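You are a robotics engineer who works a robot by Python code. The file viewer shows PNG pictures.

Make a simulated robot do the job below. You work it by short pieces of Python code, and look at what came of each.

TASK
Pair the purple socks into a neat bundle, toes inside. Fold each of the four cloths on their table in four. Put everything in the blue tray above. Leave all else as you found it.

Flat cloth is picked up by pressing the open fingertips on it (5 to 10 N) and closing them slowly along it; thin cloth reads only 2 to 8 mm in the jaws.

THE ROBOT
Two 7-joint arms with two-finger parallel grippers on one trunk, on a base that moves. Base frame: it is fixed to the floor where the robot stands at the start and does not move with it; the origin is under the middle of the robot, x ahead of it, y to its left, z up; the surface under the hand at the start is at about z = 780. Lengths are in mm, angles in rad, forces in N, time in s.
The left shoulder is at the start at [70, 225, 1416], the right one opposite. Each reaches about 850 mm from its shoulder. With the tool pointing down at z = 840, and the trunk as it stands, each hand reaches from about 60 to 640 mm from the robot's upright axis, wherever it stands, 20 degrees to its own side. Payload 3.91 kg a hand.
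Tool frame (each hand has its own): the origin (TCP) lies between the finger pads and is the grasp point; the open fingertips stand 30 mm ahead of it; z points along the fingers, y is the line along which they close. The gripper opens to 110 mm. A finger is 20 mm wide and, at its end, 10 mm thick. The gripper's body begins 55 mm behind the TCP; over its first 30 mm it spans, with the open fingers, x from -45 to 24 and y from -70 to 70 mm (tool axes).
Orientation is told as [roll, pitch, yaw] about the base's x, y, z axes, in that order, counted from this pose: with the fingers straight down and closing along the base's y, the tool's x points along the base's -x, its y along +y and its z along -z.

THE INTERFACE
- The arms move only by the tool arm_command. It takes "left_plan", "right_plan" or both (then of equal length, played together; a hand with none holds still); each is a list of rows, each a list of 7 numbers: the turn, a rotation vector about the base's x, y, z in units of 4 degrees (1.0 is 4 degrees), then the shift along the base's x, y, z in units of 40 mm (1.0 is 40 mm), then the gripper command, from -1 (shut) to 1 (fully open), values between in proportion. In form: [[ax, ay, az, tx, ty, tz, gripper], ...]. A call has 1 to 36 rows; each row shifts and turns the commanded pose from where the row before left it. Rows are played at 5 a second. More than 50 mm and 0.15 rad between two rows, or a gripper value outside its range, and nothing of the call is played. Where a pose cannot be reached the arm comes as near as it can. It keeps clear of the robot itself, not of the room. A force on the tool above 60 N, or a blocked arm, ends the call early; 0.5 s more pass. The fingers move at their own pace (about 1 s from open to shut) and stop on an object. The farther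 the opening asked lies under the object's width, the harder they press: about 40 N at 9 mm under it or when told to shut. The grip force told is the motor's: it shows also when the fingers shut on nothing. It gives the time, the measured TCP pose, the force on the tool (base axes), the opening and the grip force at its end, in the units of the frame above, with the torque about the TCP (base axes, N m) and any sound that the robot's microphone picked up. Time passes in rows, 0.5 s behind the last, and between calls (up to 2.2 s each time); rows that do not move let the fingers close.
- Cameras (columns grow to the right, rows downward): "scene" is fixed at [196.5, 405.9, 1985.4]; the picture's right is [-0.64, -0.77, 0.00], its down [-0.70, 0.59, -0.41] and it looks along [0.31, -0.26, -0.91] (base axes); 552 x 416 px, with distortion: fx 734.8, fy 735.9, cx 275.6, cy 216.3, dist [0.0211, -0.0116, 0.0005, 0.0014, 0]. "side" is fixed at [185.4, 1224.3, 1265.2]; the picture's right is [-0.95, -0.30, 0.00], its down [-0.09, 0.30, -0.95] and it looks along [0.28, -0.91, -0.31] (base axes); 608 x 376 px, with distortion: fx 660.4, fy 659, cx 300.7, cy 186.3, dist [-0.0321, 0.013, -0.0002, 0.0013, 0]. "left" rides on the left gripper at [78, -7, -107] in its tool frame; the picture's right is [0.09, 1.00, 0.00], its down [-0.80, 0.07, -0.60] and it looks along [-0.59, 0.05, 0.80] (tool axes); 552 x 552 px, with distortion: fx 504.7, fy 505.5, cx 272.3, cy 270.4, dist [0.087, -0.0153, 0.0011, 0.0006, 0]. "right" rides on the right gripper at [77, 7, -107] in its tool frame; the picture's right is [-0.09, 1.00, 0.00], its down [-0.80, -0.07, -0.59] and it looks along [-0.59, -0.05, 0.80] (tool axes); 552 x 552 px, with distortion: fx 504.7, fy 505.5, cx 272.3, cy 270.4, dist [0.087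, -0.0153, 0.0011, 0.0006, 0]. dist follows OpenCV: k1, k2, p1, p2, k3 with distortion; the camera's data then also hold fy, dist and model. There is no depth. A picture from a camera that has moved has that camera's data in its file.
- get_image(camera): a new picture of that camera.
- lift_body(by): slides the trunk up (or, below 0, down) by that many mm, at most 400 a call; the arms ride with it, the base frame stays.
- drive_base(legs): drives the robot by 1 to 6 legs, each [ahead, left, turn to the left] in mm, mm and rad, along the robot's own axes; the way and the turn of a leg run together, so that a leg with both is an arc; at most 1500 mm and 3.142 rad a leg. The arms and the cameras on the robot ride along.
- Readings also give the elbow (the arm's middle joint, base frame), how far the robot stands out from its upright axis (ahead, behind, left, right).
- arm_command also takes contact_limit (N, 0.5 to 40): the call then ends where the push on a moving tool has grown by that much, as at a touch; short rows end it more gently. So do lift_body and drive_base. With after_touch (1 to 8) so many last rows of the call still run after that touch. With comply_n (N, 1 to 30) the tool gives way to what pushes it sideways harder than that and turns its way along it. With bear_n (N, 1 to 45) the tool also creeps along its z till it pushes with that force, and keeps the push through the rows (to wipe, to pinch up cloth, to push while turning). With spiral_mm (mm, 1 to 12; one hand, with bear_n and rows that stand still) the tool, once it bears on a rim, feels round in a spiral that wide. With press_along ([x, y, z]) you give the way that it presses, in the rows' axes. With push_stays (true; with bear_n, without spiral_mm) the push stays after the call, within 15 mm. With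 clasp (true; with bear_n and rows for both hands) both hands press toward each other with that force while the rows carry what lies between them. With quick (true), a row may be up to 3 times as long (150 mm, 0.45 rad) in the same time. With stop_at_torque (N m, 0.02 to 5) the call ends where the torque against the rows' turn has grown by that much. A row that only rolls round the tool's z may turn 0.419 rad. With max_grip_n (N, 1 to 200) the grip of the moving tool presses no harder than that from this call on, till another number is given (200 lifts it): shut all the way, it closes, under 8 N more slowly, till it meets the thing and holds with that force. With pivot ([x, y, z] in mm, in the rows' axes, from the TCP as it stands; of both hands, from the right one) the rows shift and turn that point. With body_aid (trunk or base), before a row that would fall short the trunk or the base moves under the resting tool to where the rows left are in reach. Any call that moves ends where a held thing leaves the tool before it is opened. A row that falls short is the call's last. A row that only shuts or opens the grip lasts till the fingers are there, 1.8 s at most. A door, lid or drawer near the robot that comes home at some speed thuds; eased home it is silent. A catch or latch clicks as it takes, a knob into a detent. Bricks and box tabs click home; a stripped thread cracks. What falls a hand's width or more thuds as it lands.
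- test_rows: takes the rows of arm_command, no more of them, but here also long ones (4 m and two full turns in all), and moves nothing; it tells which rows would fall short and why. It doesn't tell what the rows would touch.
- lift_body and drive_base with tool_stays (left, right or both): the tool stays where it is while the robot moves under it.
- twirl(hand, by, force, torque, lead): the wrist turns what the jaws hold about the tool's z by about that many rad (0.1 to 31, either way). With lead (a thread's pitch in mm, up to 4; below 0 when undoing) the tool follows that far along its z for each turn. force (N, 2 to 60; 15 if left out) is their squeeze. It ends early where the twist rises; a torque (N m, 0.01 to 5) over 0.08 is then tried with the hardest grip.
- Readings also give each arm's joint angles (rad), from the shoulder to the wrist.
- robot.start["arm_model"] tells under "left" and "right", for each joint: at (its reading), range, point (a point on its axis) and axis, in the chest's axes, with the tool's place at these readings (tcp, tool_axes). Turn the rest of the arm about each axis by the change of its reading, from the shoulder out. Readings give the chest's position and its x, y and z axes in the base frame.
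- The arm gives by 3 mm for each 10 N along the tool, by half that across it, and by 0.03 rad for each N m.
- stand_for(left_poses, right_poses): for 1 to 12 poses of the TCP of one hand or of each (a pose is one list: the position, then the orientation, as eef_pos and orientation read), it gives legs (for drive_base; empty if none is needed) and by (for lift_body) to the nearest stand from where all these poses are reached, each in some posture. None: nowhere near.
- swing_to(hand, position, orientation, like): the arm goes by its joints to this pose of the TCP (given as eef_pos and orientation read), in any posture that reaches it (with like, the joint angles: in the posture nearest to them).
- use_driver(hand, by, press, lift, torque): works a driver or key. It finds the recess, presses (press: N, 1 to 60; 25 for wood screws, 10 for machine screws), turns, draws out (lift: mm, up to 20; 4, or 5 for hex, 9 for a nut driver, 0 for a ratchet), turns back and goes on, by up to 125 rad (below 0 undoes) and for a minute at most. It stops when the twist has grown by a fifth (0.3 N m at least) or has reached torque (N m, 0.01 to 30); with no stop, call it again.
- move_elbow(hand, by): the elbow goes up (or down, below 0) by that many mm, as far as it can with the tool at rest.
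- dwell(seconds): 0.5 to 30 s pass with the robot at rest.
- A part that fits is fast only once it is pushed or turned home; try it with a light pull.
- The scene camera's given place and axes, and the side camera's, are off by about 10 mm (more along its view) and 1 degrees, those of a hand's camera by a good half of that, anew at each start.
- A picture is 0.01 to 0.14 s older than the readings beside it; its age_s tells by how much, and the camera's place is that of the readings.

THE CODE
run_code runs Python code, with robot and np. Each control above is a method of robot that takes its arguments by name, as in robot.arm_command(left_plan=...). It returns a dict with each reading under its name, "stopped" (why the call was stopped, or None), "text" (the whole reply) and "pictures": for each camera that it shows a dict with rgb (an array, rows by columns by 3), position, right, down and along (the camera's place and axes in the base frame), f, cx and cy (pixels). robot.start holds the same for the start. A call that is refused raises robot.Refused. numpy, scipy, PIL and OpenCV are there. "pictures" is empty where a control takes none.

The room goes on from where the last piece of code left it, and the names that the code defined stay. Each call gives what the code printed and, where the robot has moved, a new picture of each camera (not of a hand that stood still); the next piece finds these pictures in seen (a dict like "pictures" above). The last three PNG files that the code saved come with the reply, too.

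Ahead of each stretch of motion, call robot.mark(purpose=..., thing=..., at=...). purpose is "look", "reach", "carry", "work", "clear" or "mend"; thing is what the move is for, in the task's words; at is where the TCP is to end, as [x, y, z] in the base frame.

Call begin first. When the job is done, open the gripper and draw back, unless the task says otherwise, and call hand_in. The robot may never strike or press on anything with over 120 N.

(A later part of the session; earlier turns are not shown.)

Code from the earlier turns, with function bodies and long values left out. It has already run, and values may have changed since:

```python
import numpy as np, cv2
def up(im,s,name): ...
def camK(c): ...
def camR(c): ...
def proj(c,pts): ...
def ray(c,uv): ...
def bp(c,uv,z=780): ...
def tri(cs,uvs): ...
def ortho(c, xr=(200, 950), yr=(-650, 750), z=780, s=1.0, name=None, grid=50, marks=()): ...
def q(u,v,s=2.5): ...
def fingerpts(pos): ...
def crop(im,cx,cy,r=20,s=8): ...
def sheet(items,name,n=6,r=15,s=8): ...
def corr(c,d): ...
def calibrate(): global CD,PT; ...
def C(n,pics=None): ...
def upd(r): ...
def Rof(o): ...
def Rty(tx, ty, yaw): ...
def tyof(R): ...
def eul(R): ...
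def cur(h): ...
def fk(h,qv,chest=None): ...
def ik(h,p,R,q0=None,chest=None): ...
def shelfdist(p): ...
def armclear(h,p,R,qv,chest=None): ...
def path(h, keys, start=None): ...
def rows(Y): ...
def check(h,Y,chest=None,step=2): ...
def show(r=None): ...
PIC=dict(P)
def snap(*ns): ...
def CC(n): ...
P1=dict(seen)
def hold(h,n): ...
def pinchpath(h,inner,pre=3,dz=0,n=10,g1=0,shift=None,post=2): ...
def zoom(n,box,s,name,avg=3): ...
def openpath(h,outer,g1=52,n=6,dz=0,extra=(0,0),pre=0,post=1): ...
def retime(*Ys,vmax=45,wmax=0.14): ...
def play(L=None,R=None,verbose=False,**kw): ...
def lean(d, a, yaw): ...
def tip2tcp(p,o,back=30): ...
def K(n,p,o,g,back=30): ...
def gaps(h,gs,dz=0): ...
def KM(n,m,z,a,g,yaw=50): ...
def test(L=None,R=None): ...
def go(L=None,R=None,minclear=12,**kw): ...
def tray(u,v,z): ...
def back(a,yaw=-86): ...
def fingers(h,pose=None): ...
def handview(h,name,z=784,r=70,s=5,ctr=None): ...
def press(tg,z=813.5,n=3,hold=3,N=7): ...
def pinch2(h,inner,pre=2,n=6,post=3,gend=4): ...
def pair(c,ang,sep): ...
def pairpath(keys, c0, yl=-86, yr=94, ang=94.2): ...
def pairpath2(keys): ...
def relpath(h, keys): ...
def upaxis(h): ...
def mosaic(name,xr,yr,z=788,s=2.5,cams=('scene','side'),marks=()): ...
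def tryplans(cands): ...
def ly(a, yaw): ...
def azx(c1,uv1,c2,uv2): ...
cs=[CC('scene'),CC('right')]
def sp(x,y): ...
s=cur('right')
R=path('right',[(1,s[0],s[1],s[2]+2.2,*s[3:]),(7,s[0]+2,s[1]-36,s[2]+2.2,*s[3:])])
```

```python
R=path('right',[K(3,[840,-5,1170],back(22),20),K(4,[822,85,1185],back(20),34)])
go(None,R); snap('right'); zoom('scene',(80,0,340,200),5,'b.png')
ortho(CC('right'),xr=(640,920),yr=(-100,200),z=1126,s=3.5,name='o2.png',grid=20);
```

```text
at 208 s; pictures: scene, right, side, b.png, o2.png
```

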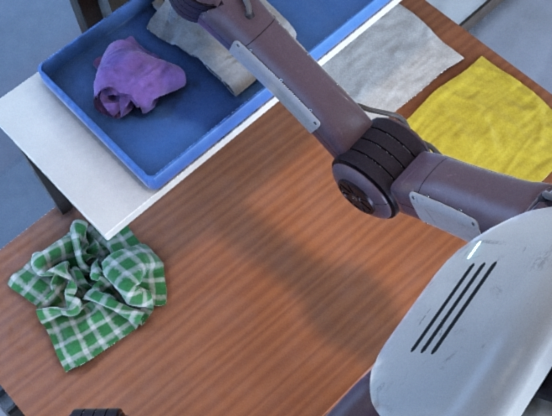

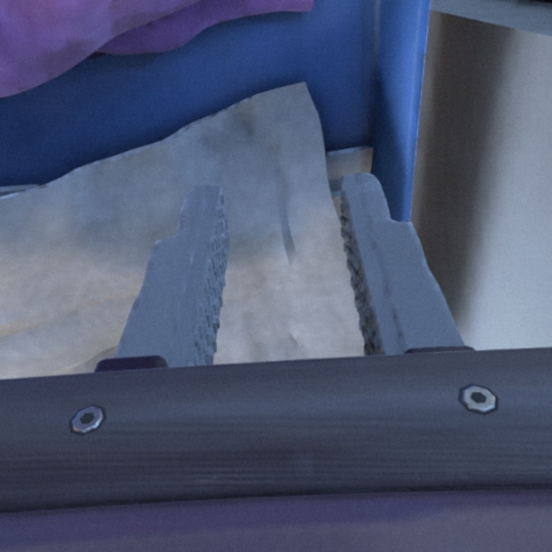

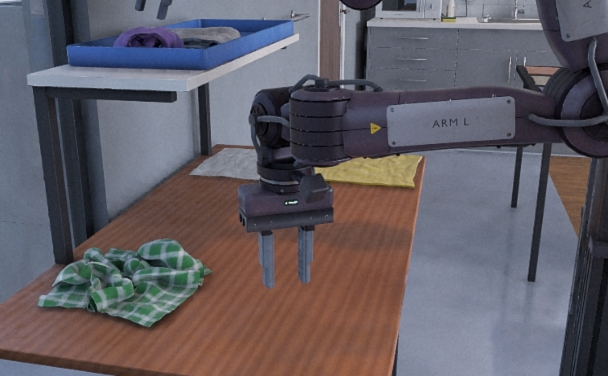

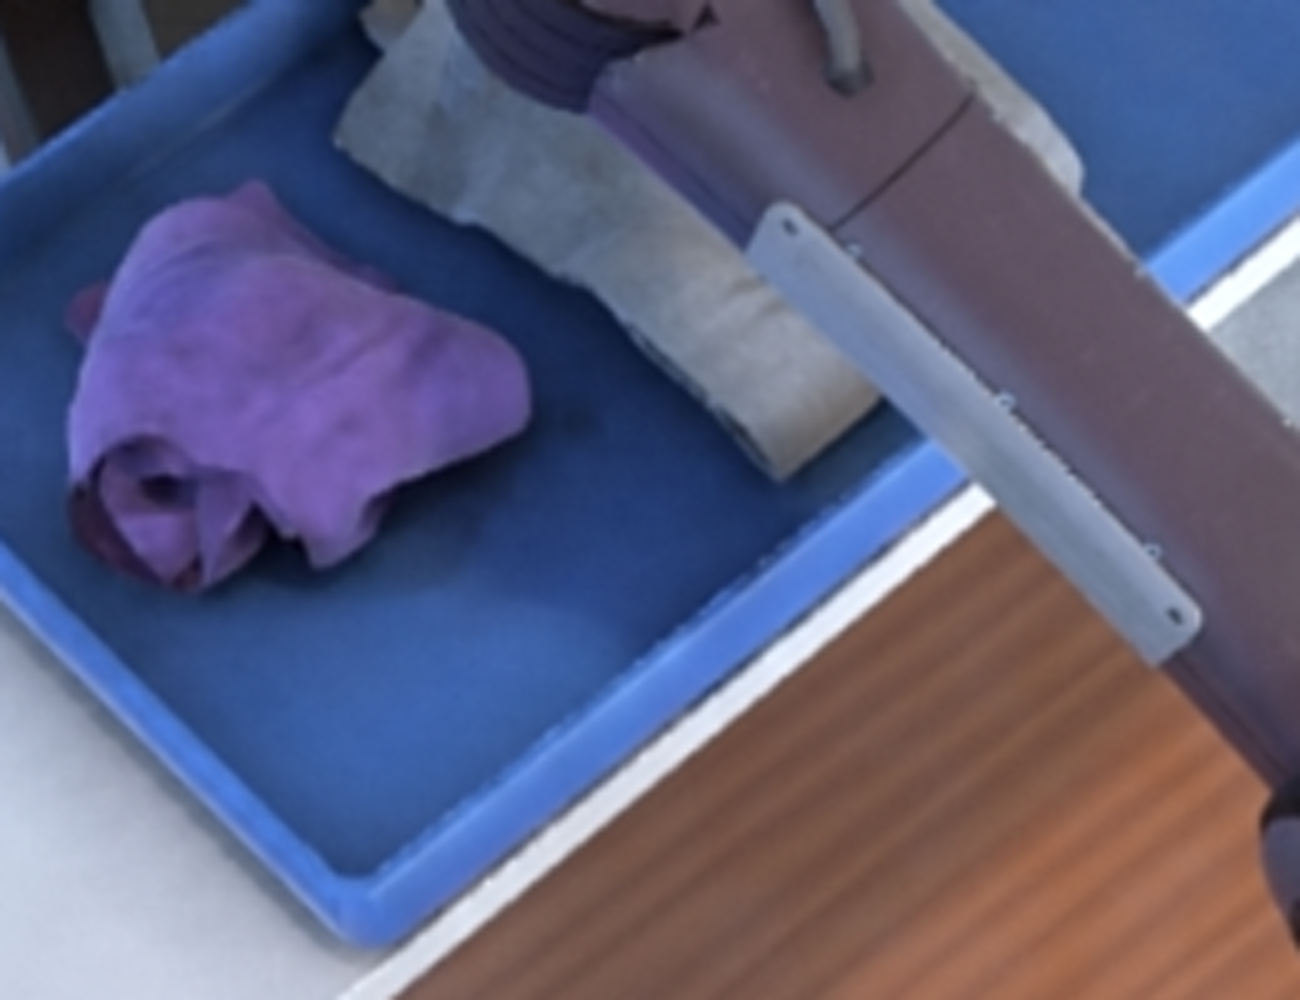

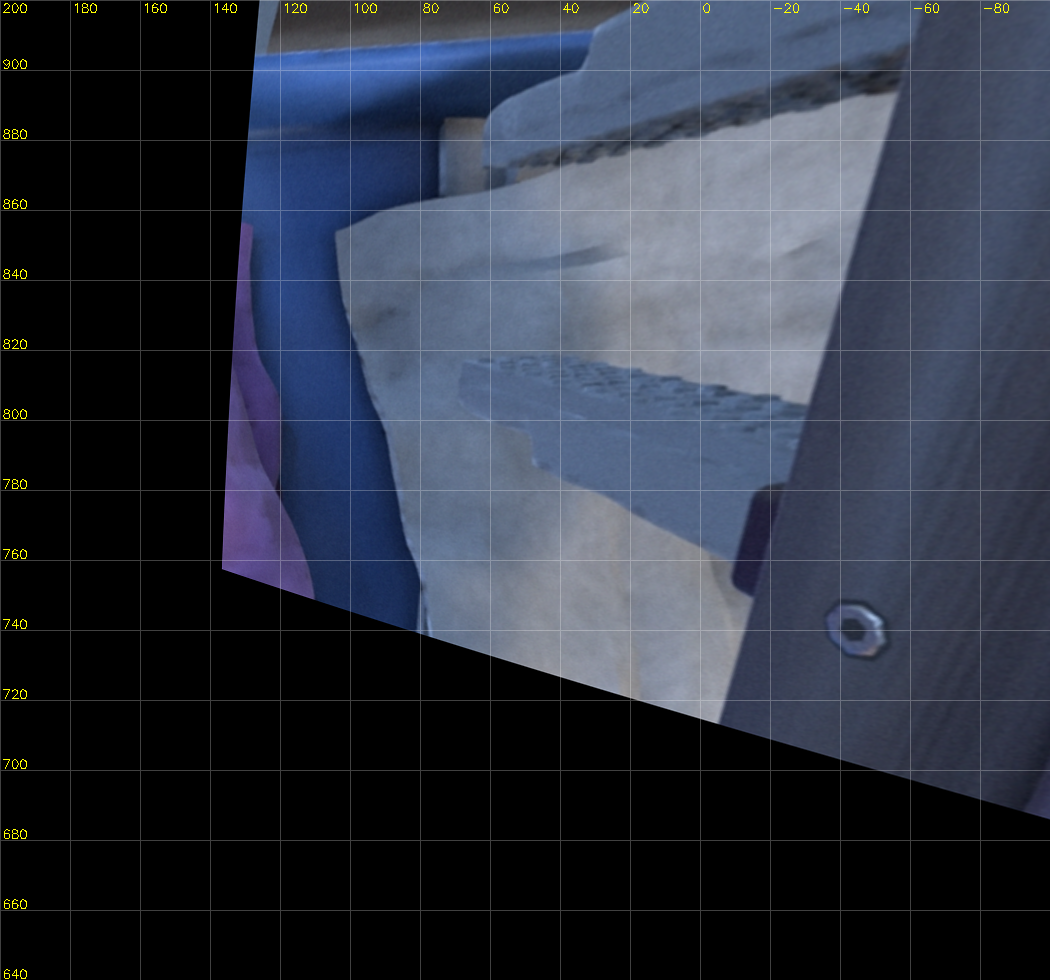

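```python
r=upd(robot.drive_base(legs=[[45,0,0]],tool_stays='right')); show()
R=path('right',[K(5,[832,89,1150],back(0,-80),31),K(3,[832,89,1128],back(0,-80),31)])
print(test(None,R)); go(None,R,minclear=0); handview('right','o1.png',z=1124); show()
```

```text
left [469.1 489.  910.4   0.1  -0.1 -55.5] gap 36.7 grip 0.1 F [1.5, 1.8, -0.1] elbow [128.0, 482.0, 1129.0]
right [ 810.3   85.  1213.1    1.4  -19.9  -86. ] gap 34.3 grip 0.0 F [-0.6, 1.0, 2.2] elbow [440.0, 41.0, 1215.0]
t 209.6 stopped None base [146.9, 266.1, 0.004] chest [149.6, 265.5, 1416.4]
every row is in reach
left [470.4 489.2 910.    0.2  -0.  -55.5] gap 36.7 grip 0.0 F [1.1, 1.2, 0.4] elbow [129.0, 482.0, 1129.0]
right [ 833.7   89.6 1157.2   -0.1    0.1  -80. ] gap 31.6 grip 0.1 F [-0.2, 0.1, 1.7] elbow [482.0, 62.0, 1277.0]
t 211.6 stopped None base [146.9, 266.1, 0.004] chest [151.4, 265.7, 1416.3]
at 212 s; pictures: scene, right, left, side, o1.png
```

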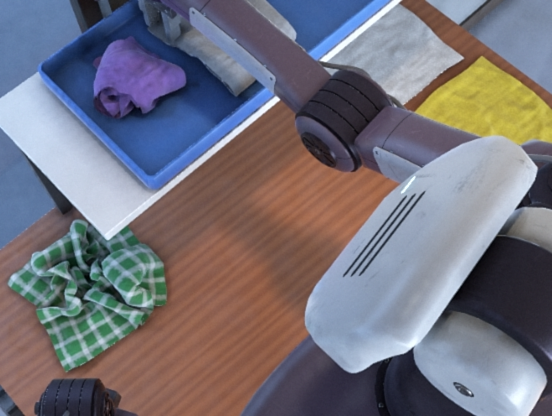

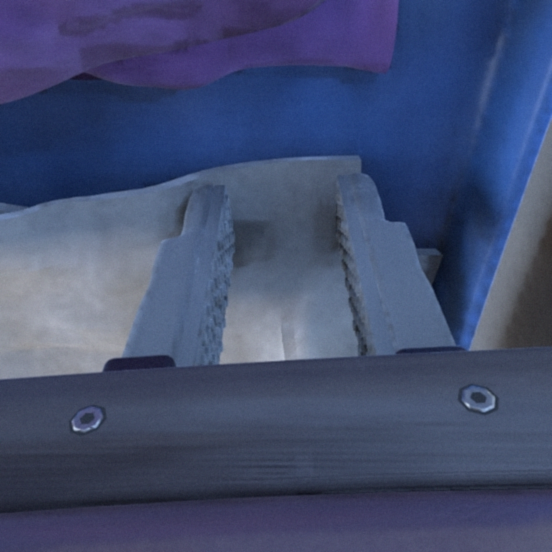

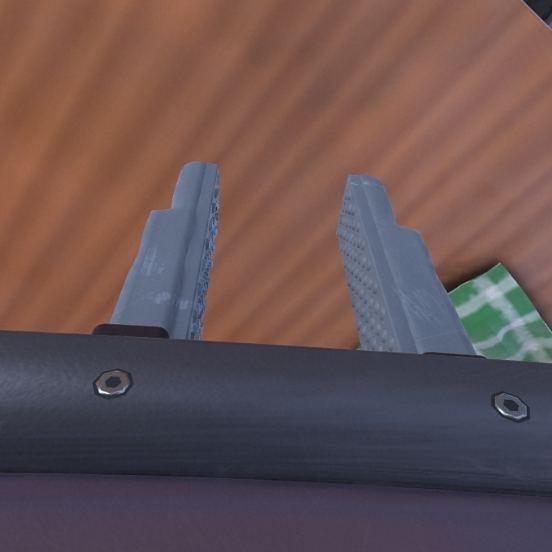

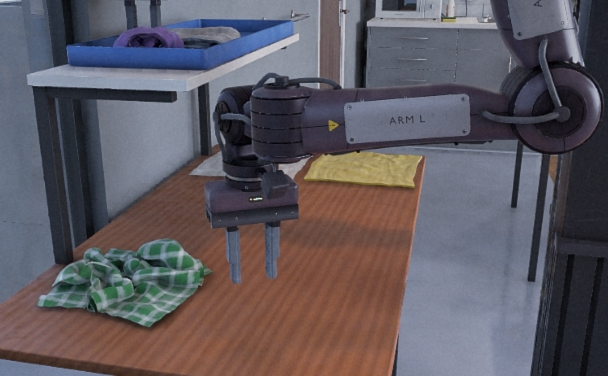

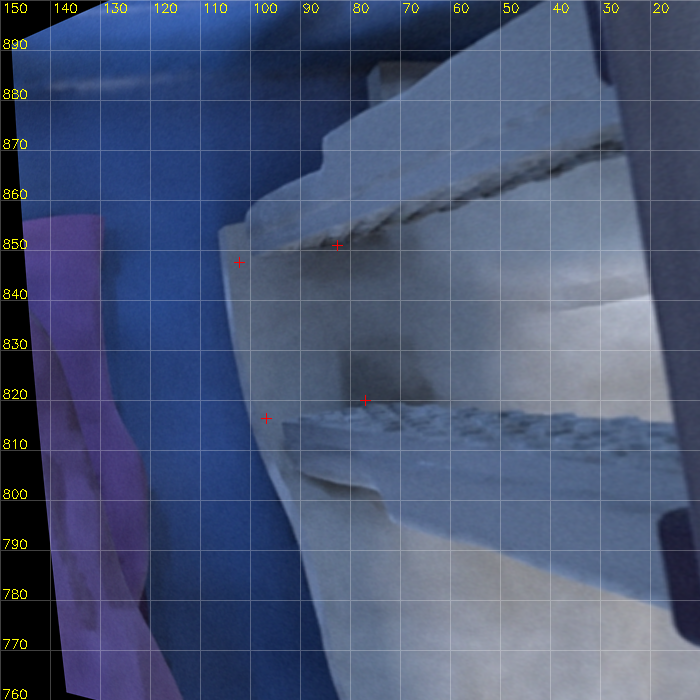

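```python
press({'right':[832.5,92]},z=1148,hold=3,N=6)
play(None,pinch2('right',[-0.985,-0.17],n=5),bear_n=6); show()
```

```text
pressed right [ 832.2   92.  1150.3] [-0.3, 0.7, 4.8]
left [470.3 489.4 910.    0.2  -0.  -55.5] gap 36.7 grip 0.2 F [1.0, 0.9, 0.2] elbow [129.0, 482.0, 1129.0]
right [ 819.5   90.6 1149.6   -0.3   -0.2  -79.7] gap 2.7 grip 14.4 F [1.9, 1.6, 6.7] elbow [470.0, 58.0, 1257.0]
t 215.7 stopped None base [147.0, 266.1, 0.004] chest [150.8, 266.1, 1416.4]
at 216 s; pictures: scene, right, side
```

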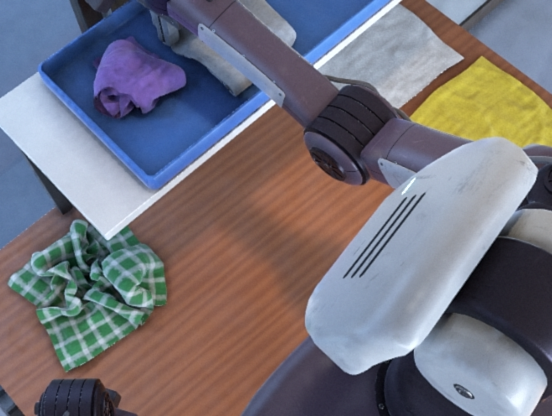

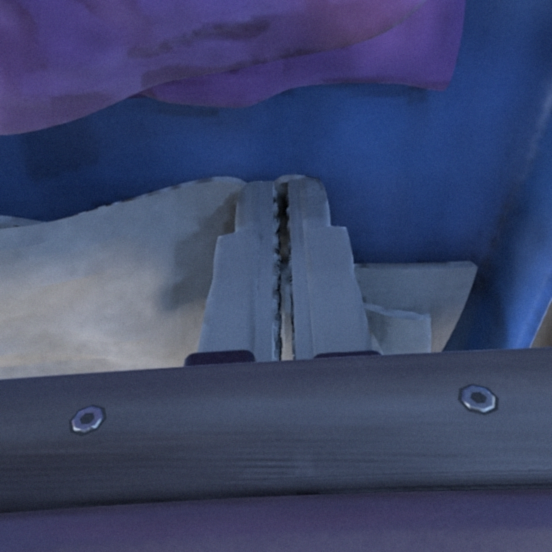

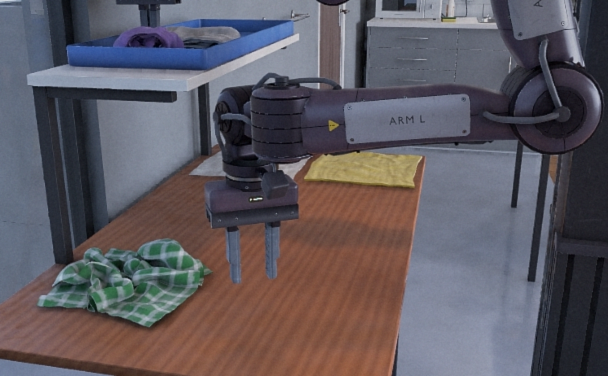

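```python
R=path('right',[K(4,[818,72,1165],back(0,-84),0),K(3,[826,50,1178],back(0,-90),0),K(4,[840,58,1138],back(0,-90),0)])
go(None,R,minclear=0); show(); zoom('side',(100,0,320,100),6,'a.png'); zoom('scene',(80,0,340,200),5,'b.png')
```

```text
left [470.5 489.3 910.1   0.2  -0.  -55.5] gap 36.7 grip 0.2 F [1.3, 1.0, 0.1] elbow [129.0, 482.0, 1129.0]
right [ 839.5   57.4 1165.7    0.2    0.4  -90.3] gap 2.7 grip 13.8 F [-0.7, 0.4, 3.9] elbow [488.0, 50.0, 1288.0]
t 218.3 stopped None base [147.0, 266.1, 0.004] chest [151.4, 265.9, 1416.4]
at 218 s; pictures: scene, right, side, a.png, b.png
```

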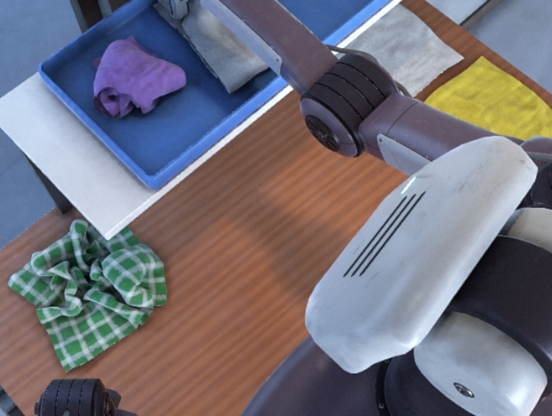

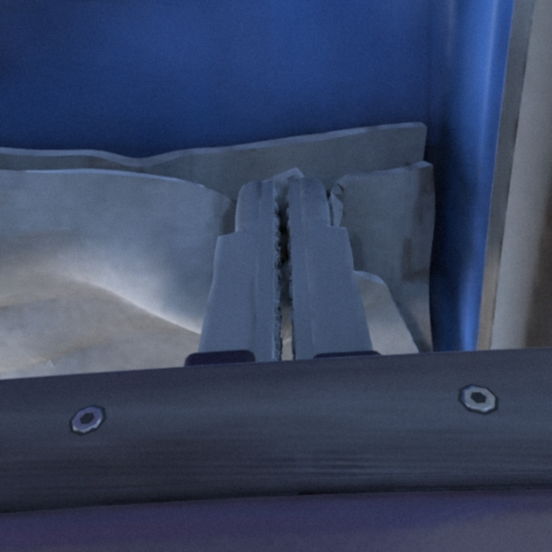

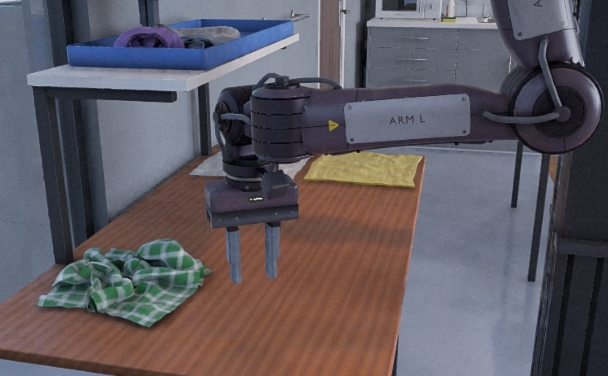

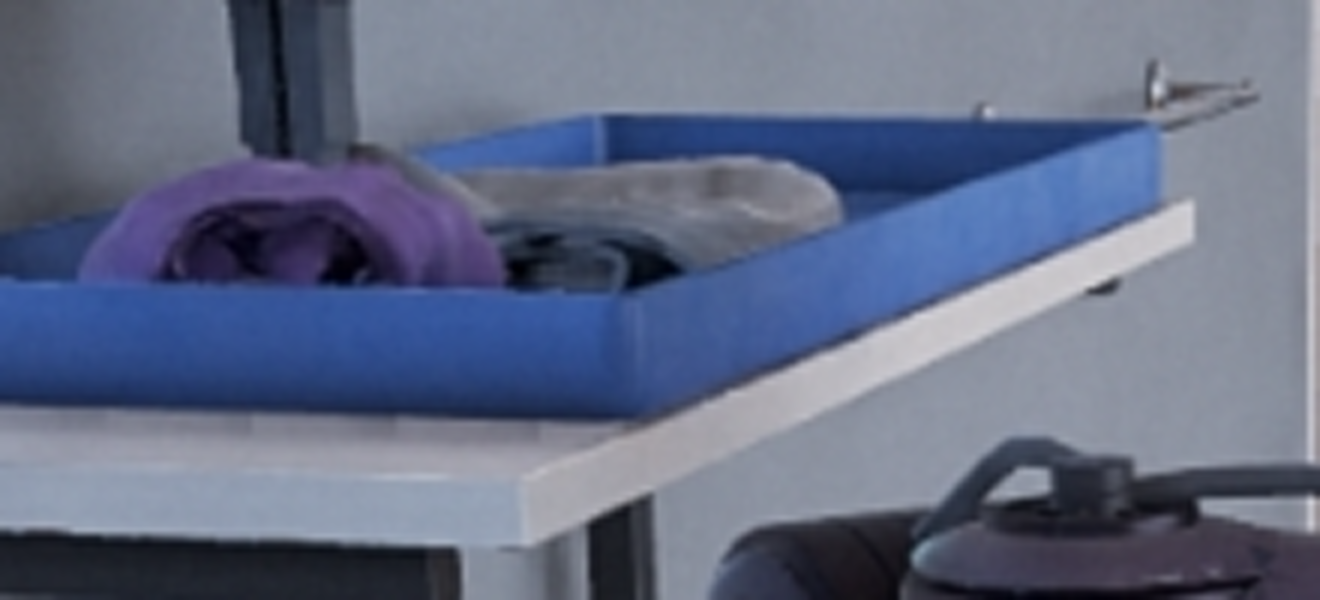

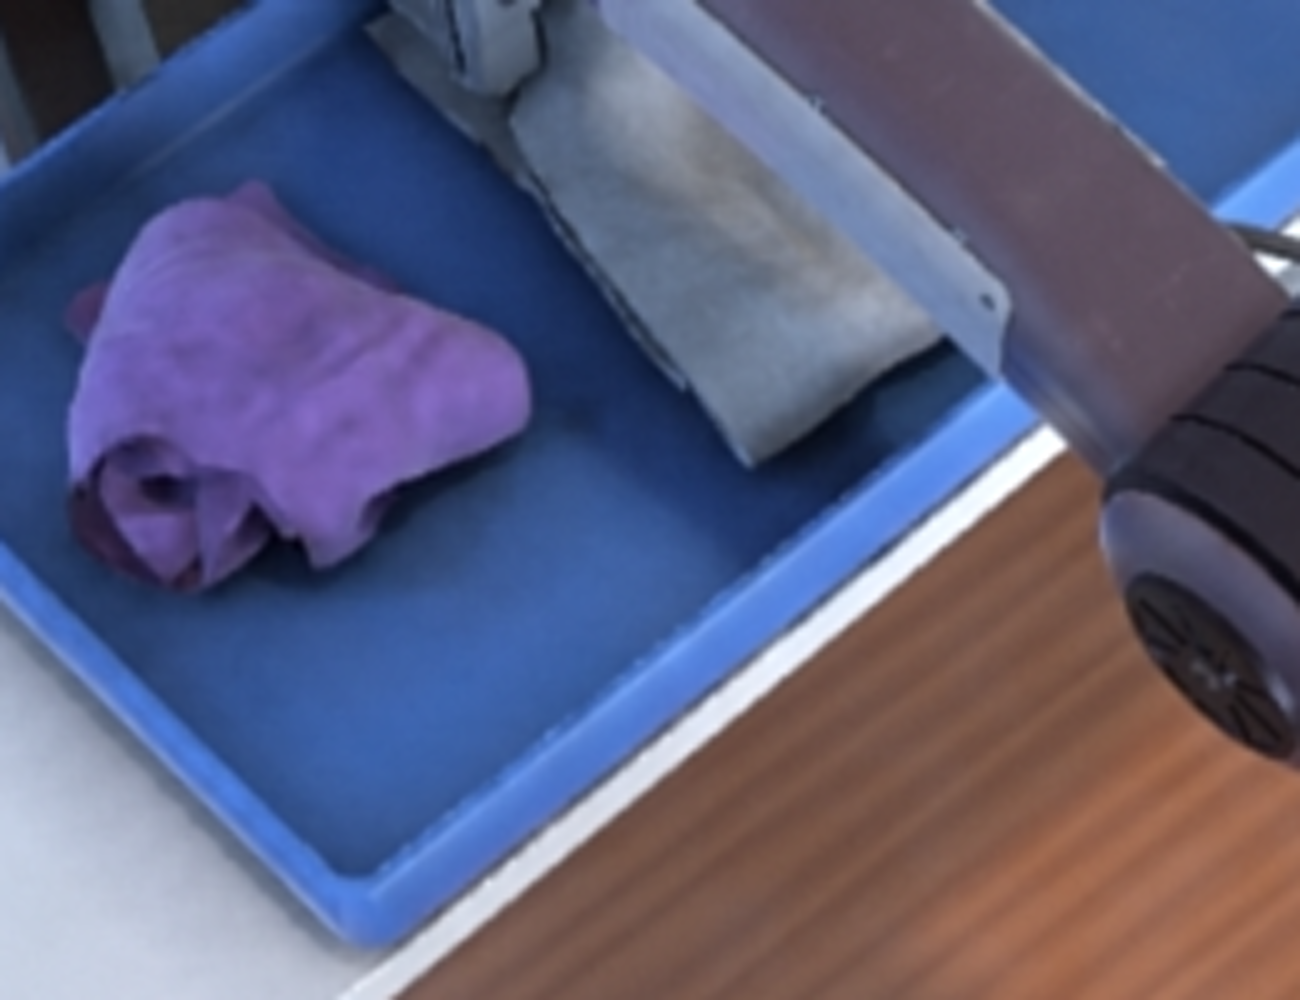

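```python
Y=openpath('right',[1,0],g1=34,n=5,dz=0,extra=(0,5),pre=1)
R2=path('right',[K(3,[858,64,1160],back(3,-90),34),K(5,[775,105,1215],back(16,-86),36)],start=Y[-1])
go(None,np.vstack([Y,R2[1:]]),minclear=0); show(); snap('right')
zoom('side',(100,0,320,100),6,'a.png')
ortho(CC('right'),xr=(640,920),yr=(-100,200),z=1130,s=3.5,name='o2.png',grid=20);
```

```text
left [471.  489.2 909.9   0.2  -0.  -55.5] gap 36.7 grip 0.0 F [0.6, 1.2, -0.1] elbow [130.0, 481.0, 1128.0]
right [ 766.9  104.2 1244.     1.4  -16.2  -86. ] gap 34.3 grip 0.0 F [-0.5, 1.1, 1.5] elbow [432.0, 46.0, 1207.0]
t 222.3 stopped None base [146.9, 266.1, 0.004] chest [151.0, 265.7, 1415.8]
at 222 s; pictures: scene, right, side, a.png, o2.png
```

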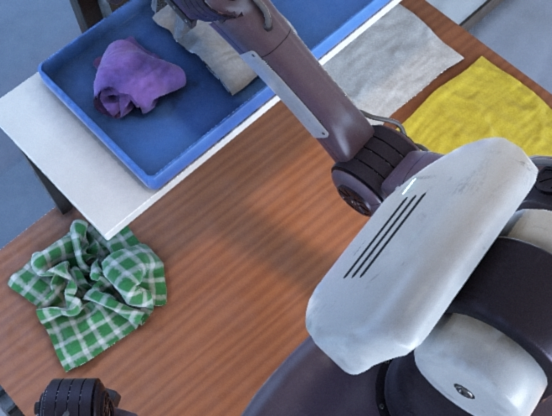

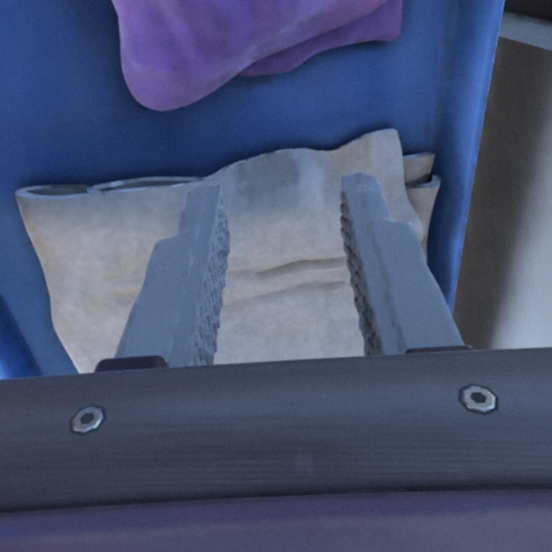

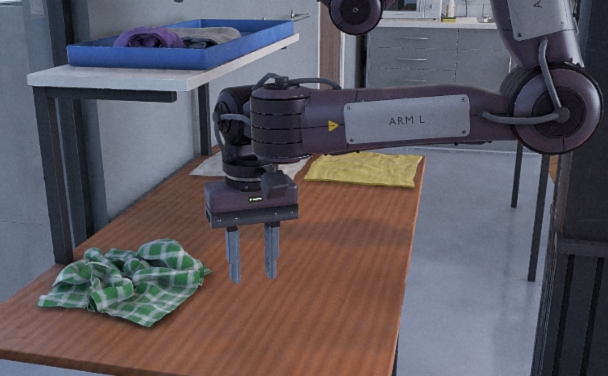

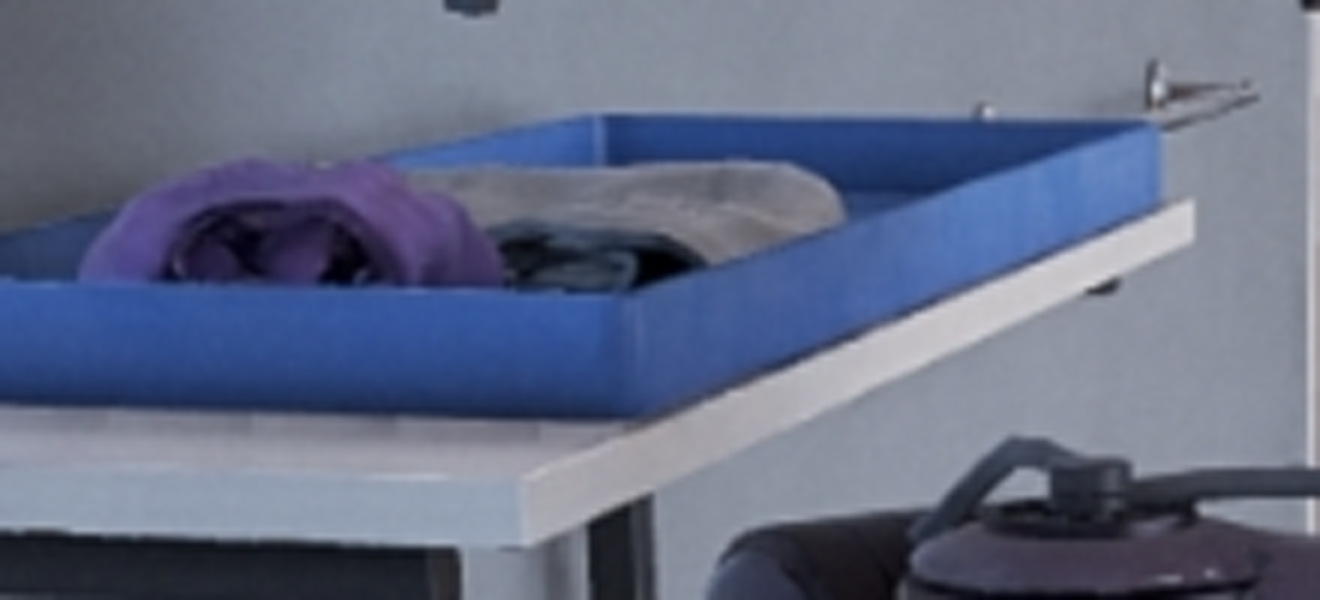

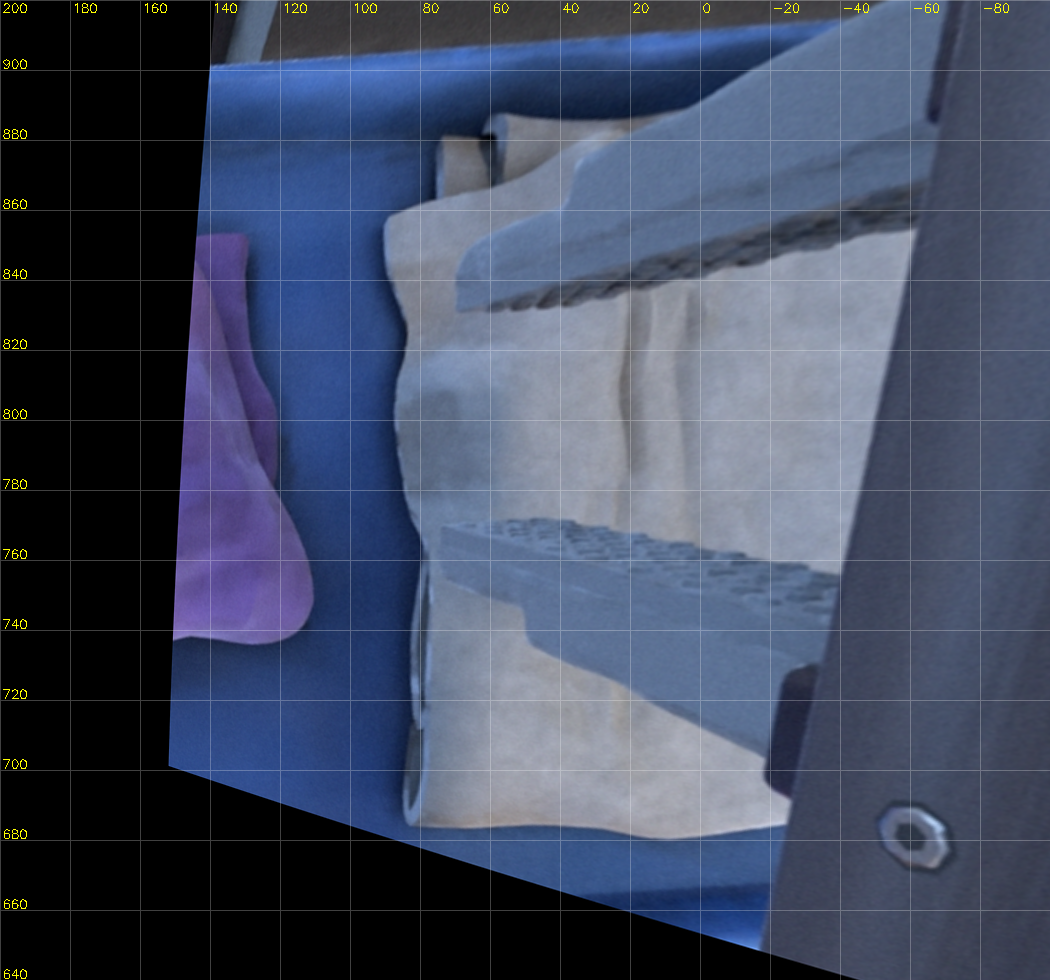

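```python
zoom('side',(25,225,225,340),7,'a.png',avg=5); zoom('scene',(0,205,180,385),7,'b.png',avg=5)
ortho(C('left',P1),xr=(580,760),yr=(250,520),z=783,s=5,name='o1.png',grid=20);
```

```text
at 222 s; pictures: a.png, b.png, o1.png
```

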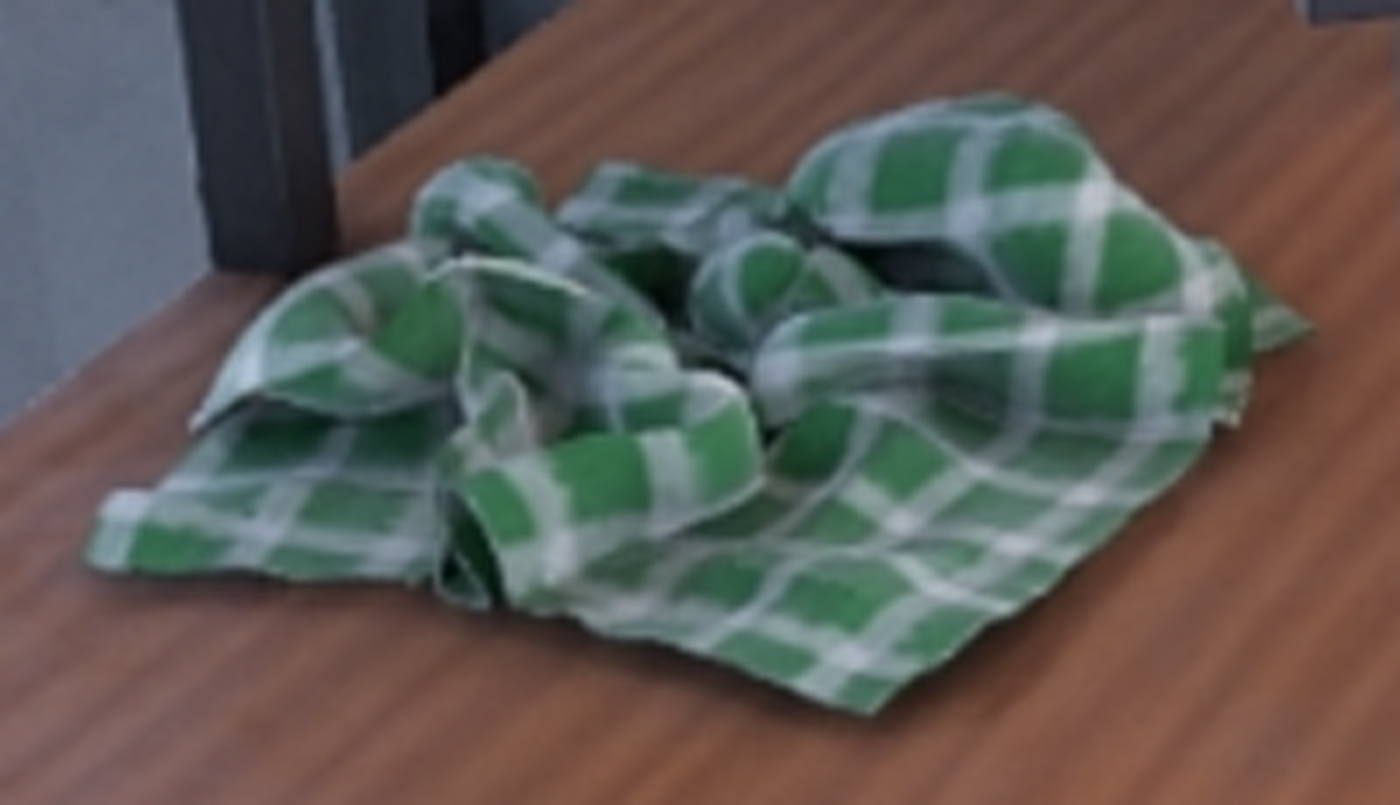

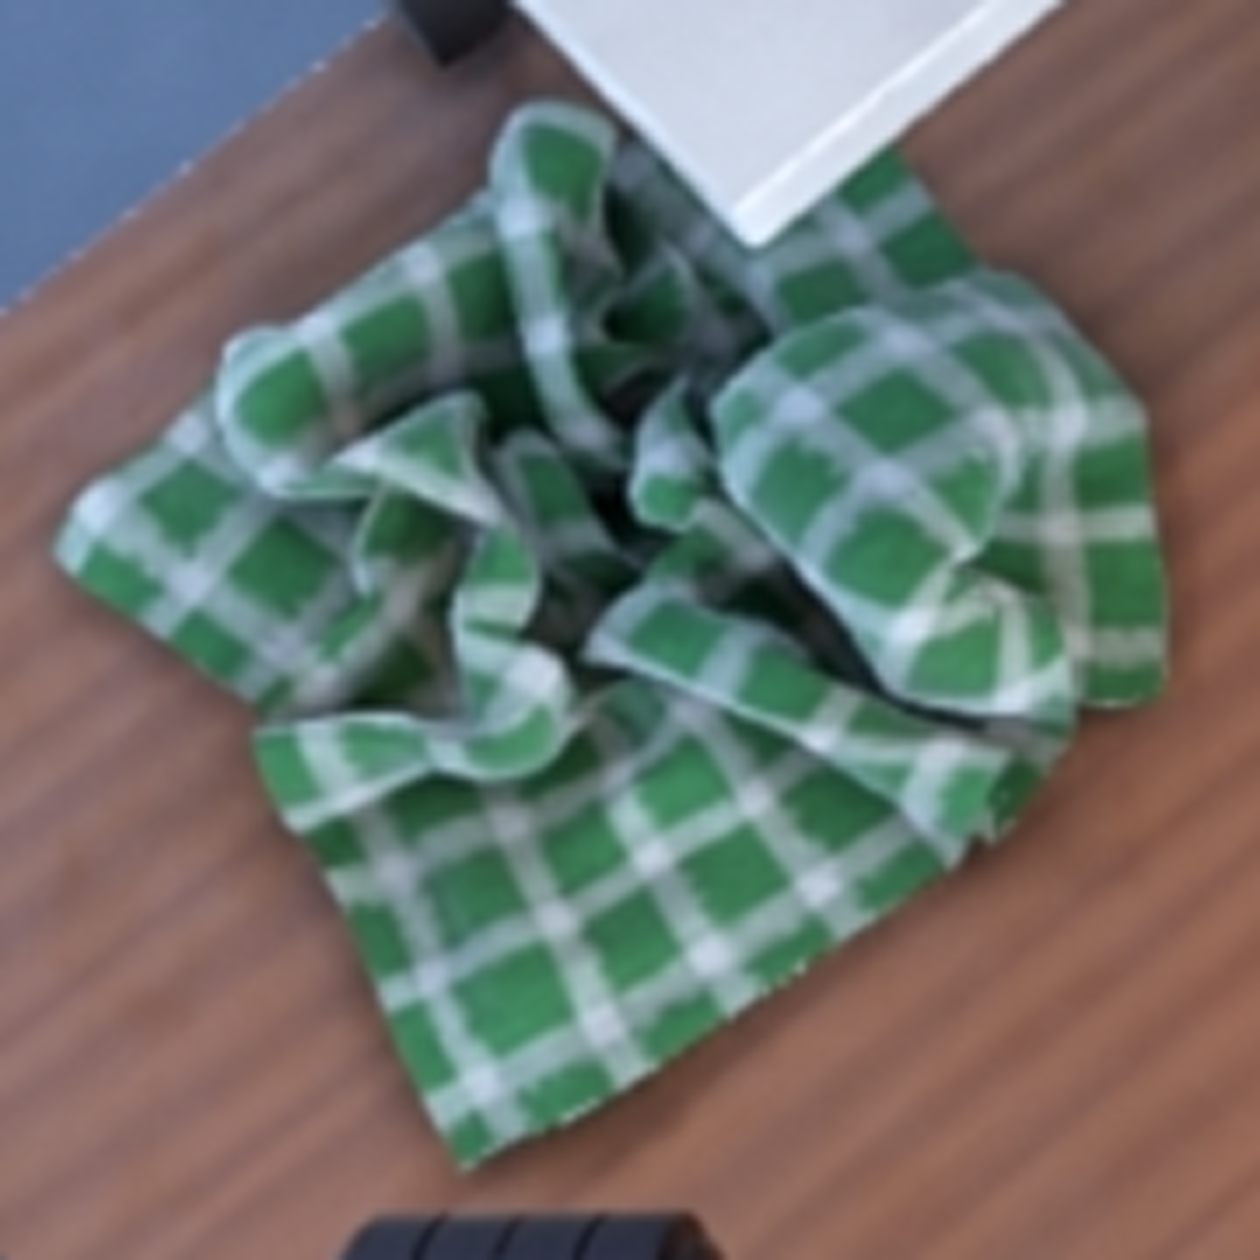

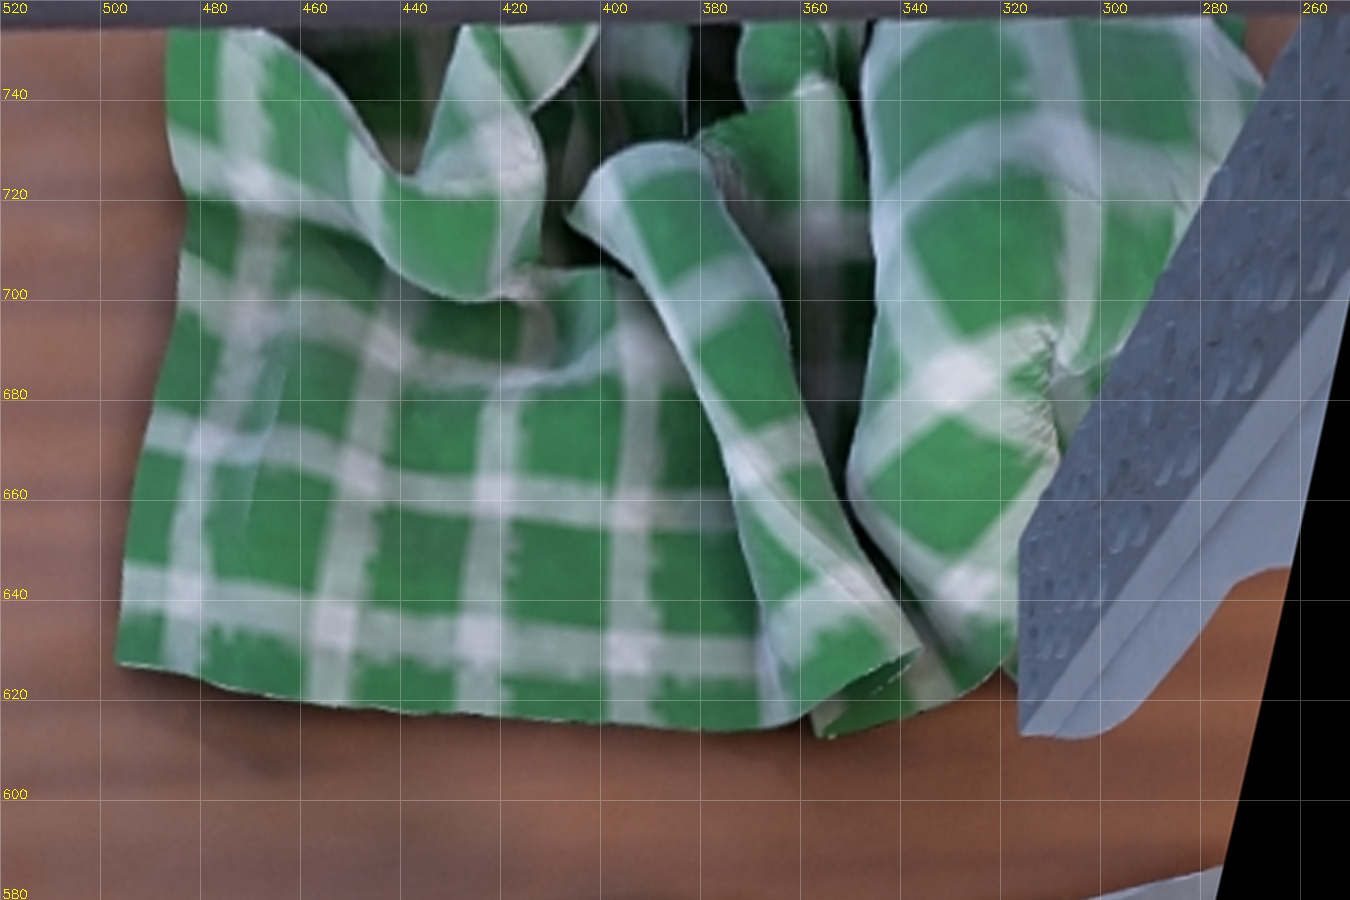

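```python
snap('scene','side','left','right')
```

```text
at 222 s; pictures: none, as the robot has not moved
```

```python
zoom('scene',(0,0,552,416),2,'a.png')
zoom('side',(0,0,608,376),2,'b.png')
zoom('left',(0,0,552,552),2,'c.png')
show()
```

```text
left [471.  489.2 909.9   0.2  -0.  -55.5] gap 36.7 grip 0.0 F [0.6, 1.2, -0.1] elbow [130.0, 481.0, 1128.0]
right [ 766.9  104.2 1244.     1.4  -16.2  -86. ] gap 34.3 grip 0.0 F [-0.5, 1.1, 1.5] elbow [432.0, 46.0, 1207.0]
t 222.3 stopped None base [146.9, 266.1, 0.004] chest [151.0, 265.7, 1415.8]
at 222 s; pictures: a.png, b.png, c.png
```

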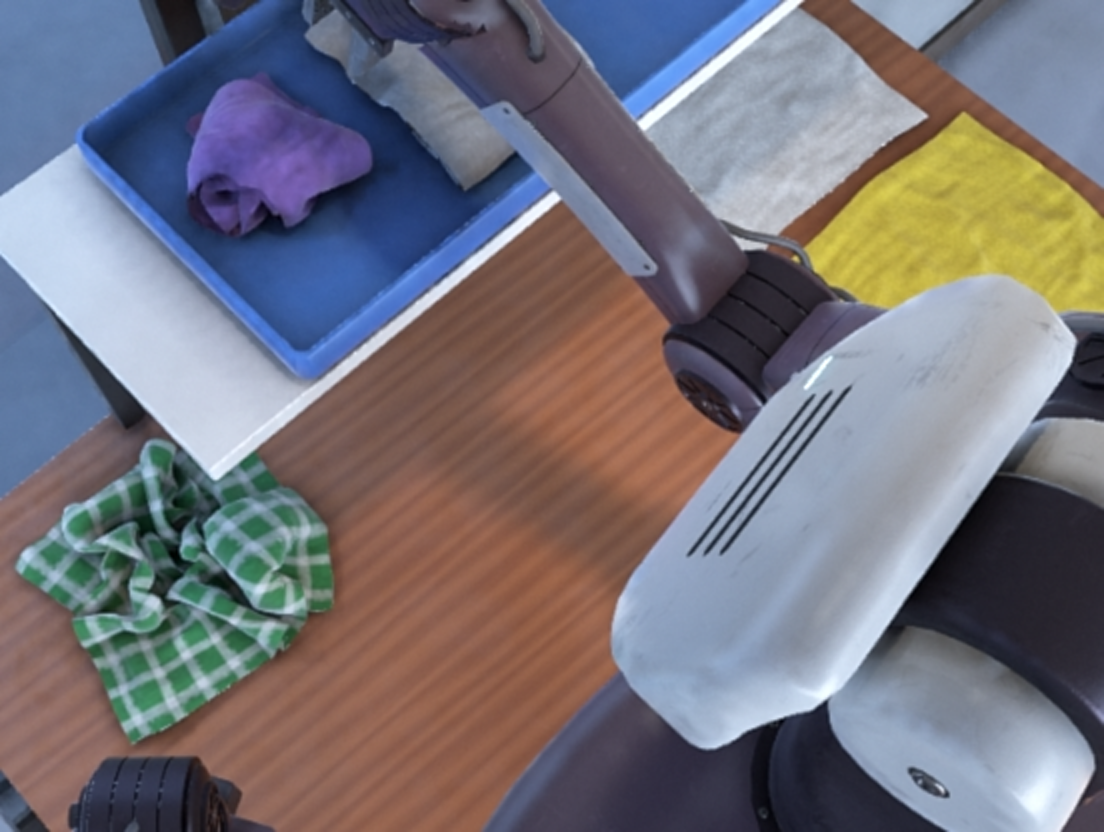

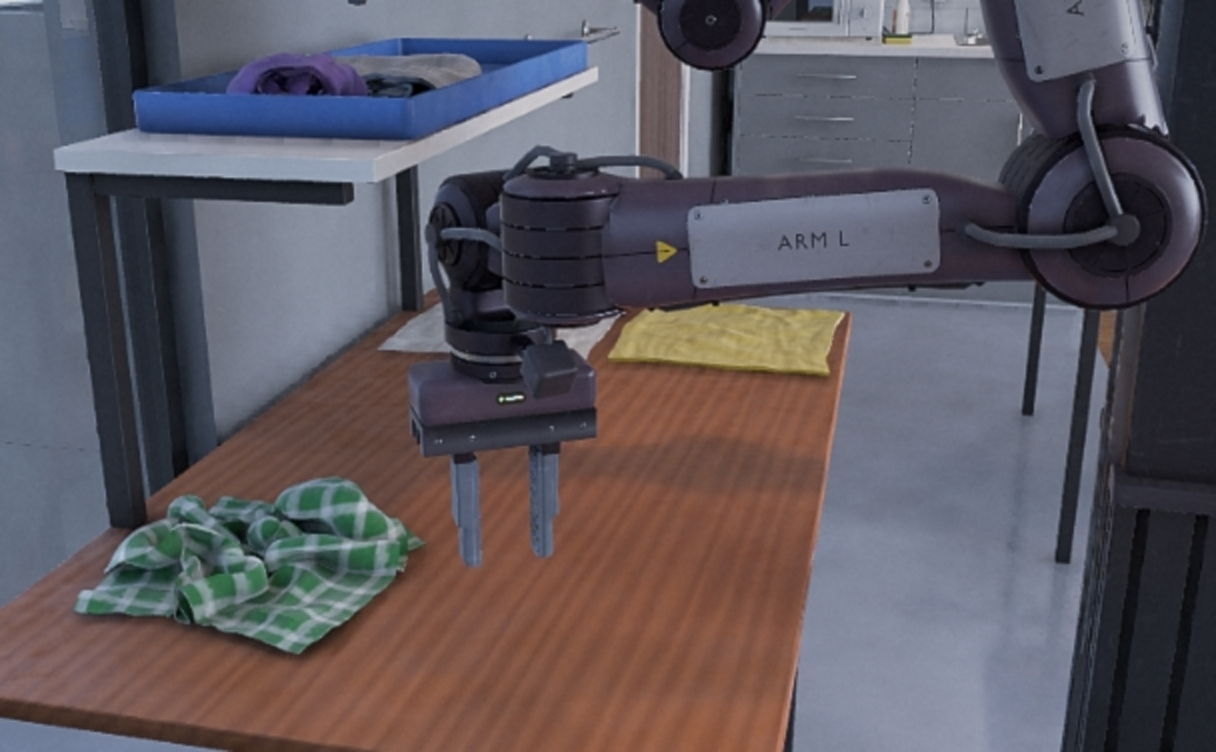

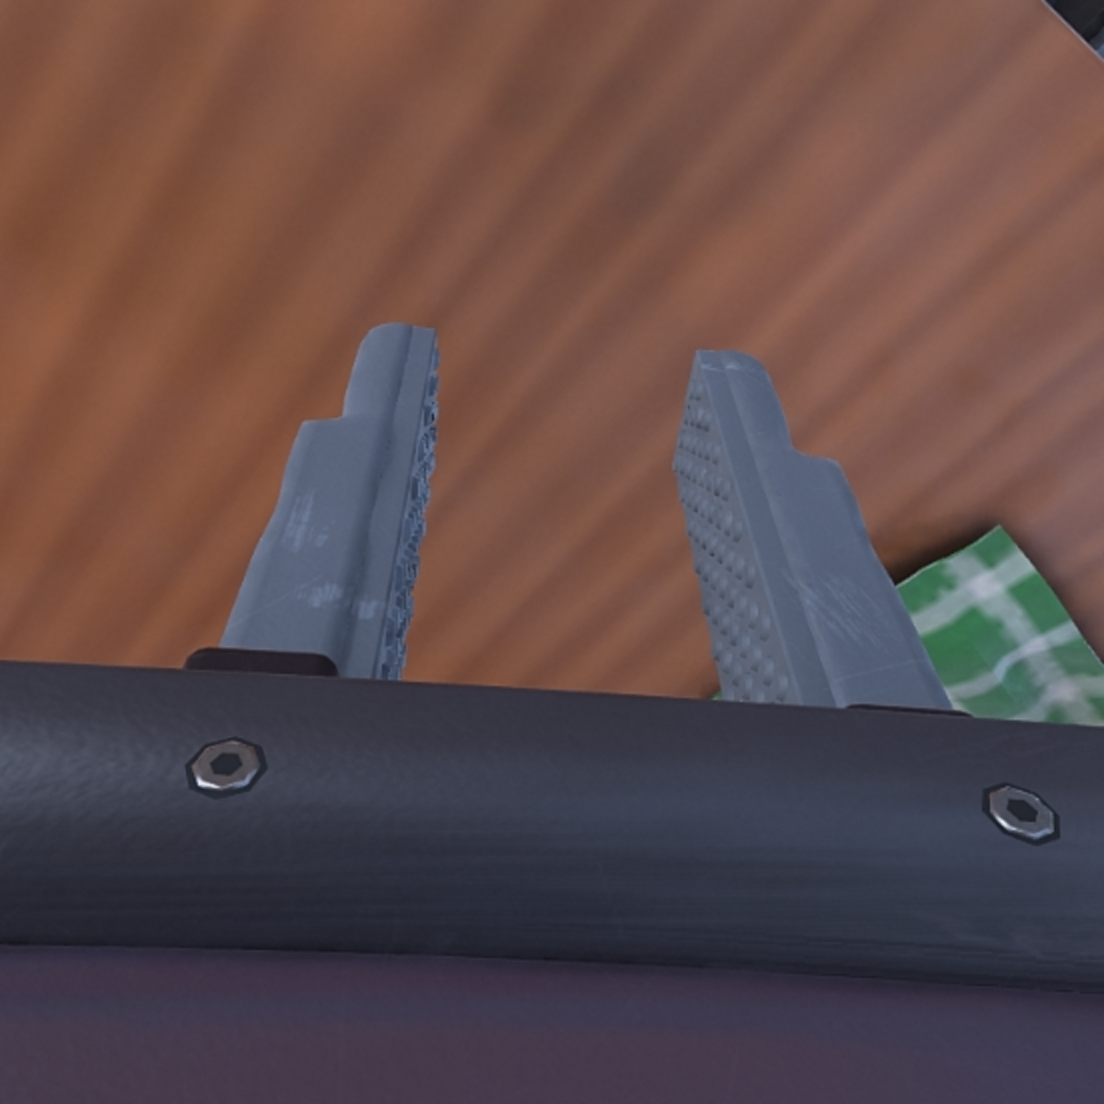

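```python
zoom('scene',(0,205,185,380),6,'a.png',avg=6)
zoom('side',(25,225,225,340),6,'b.png',avg=6)
ortho(CC('scene'),xr=(580,880),yr=(230,530),z=784,s=3.5,name='c.png',grid=20)
```

```text
at 222 s; pictures: a.png, b.png, c.png
```

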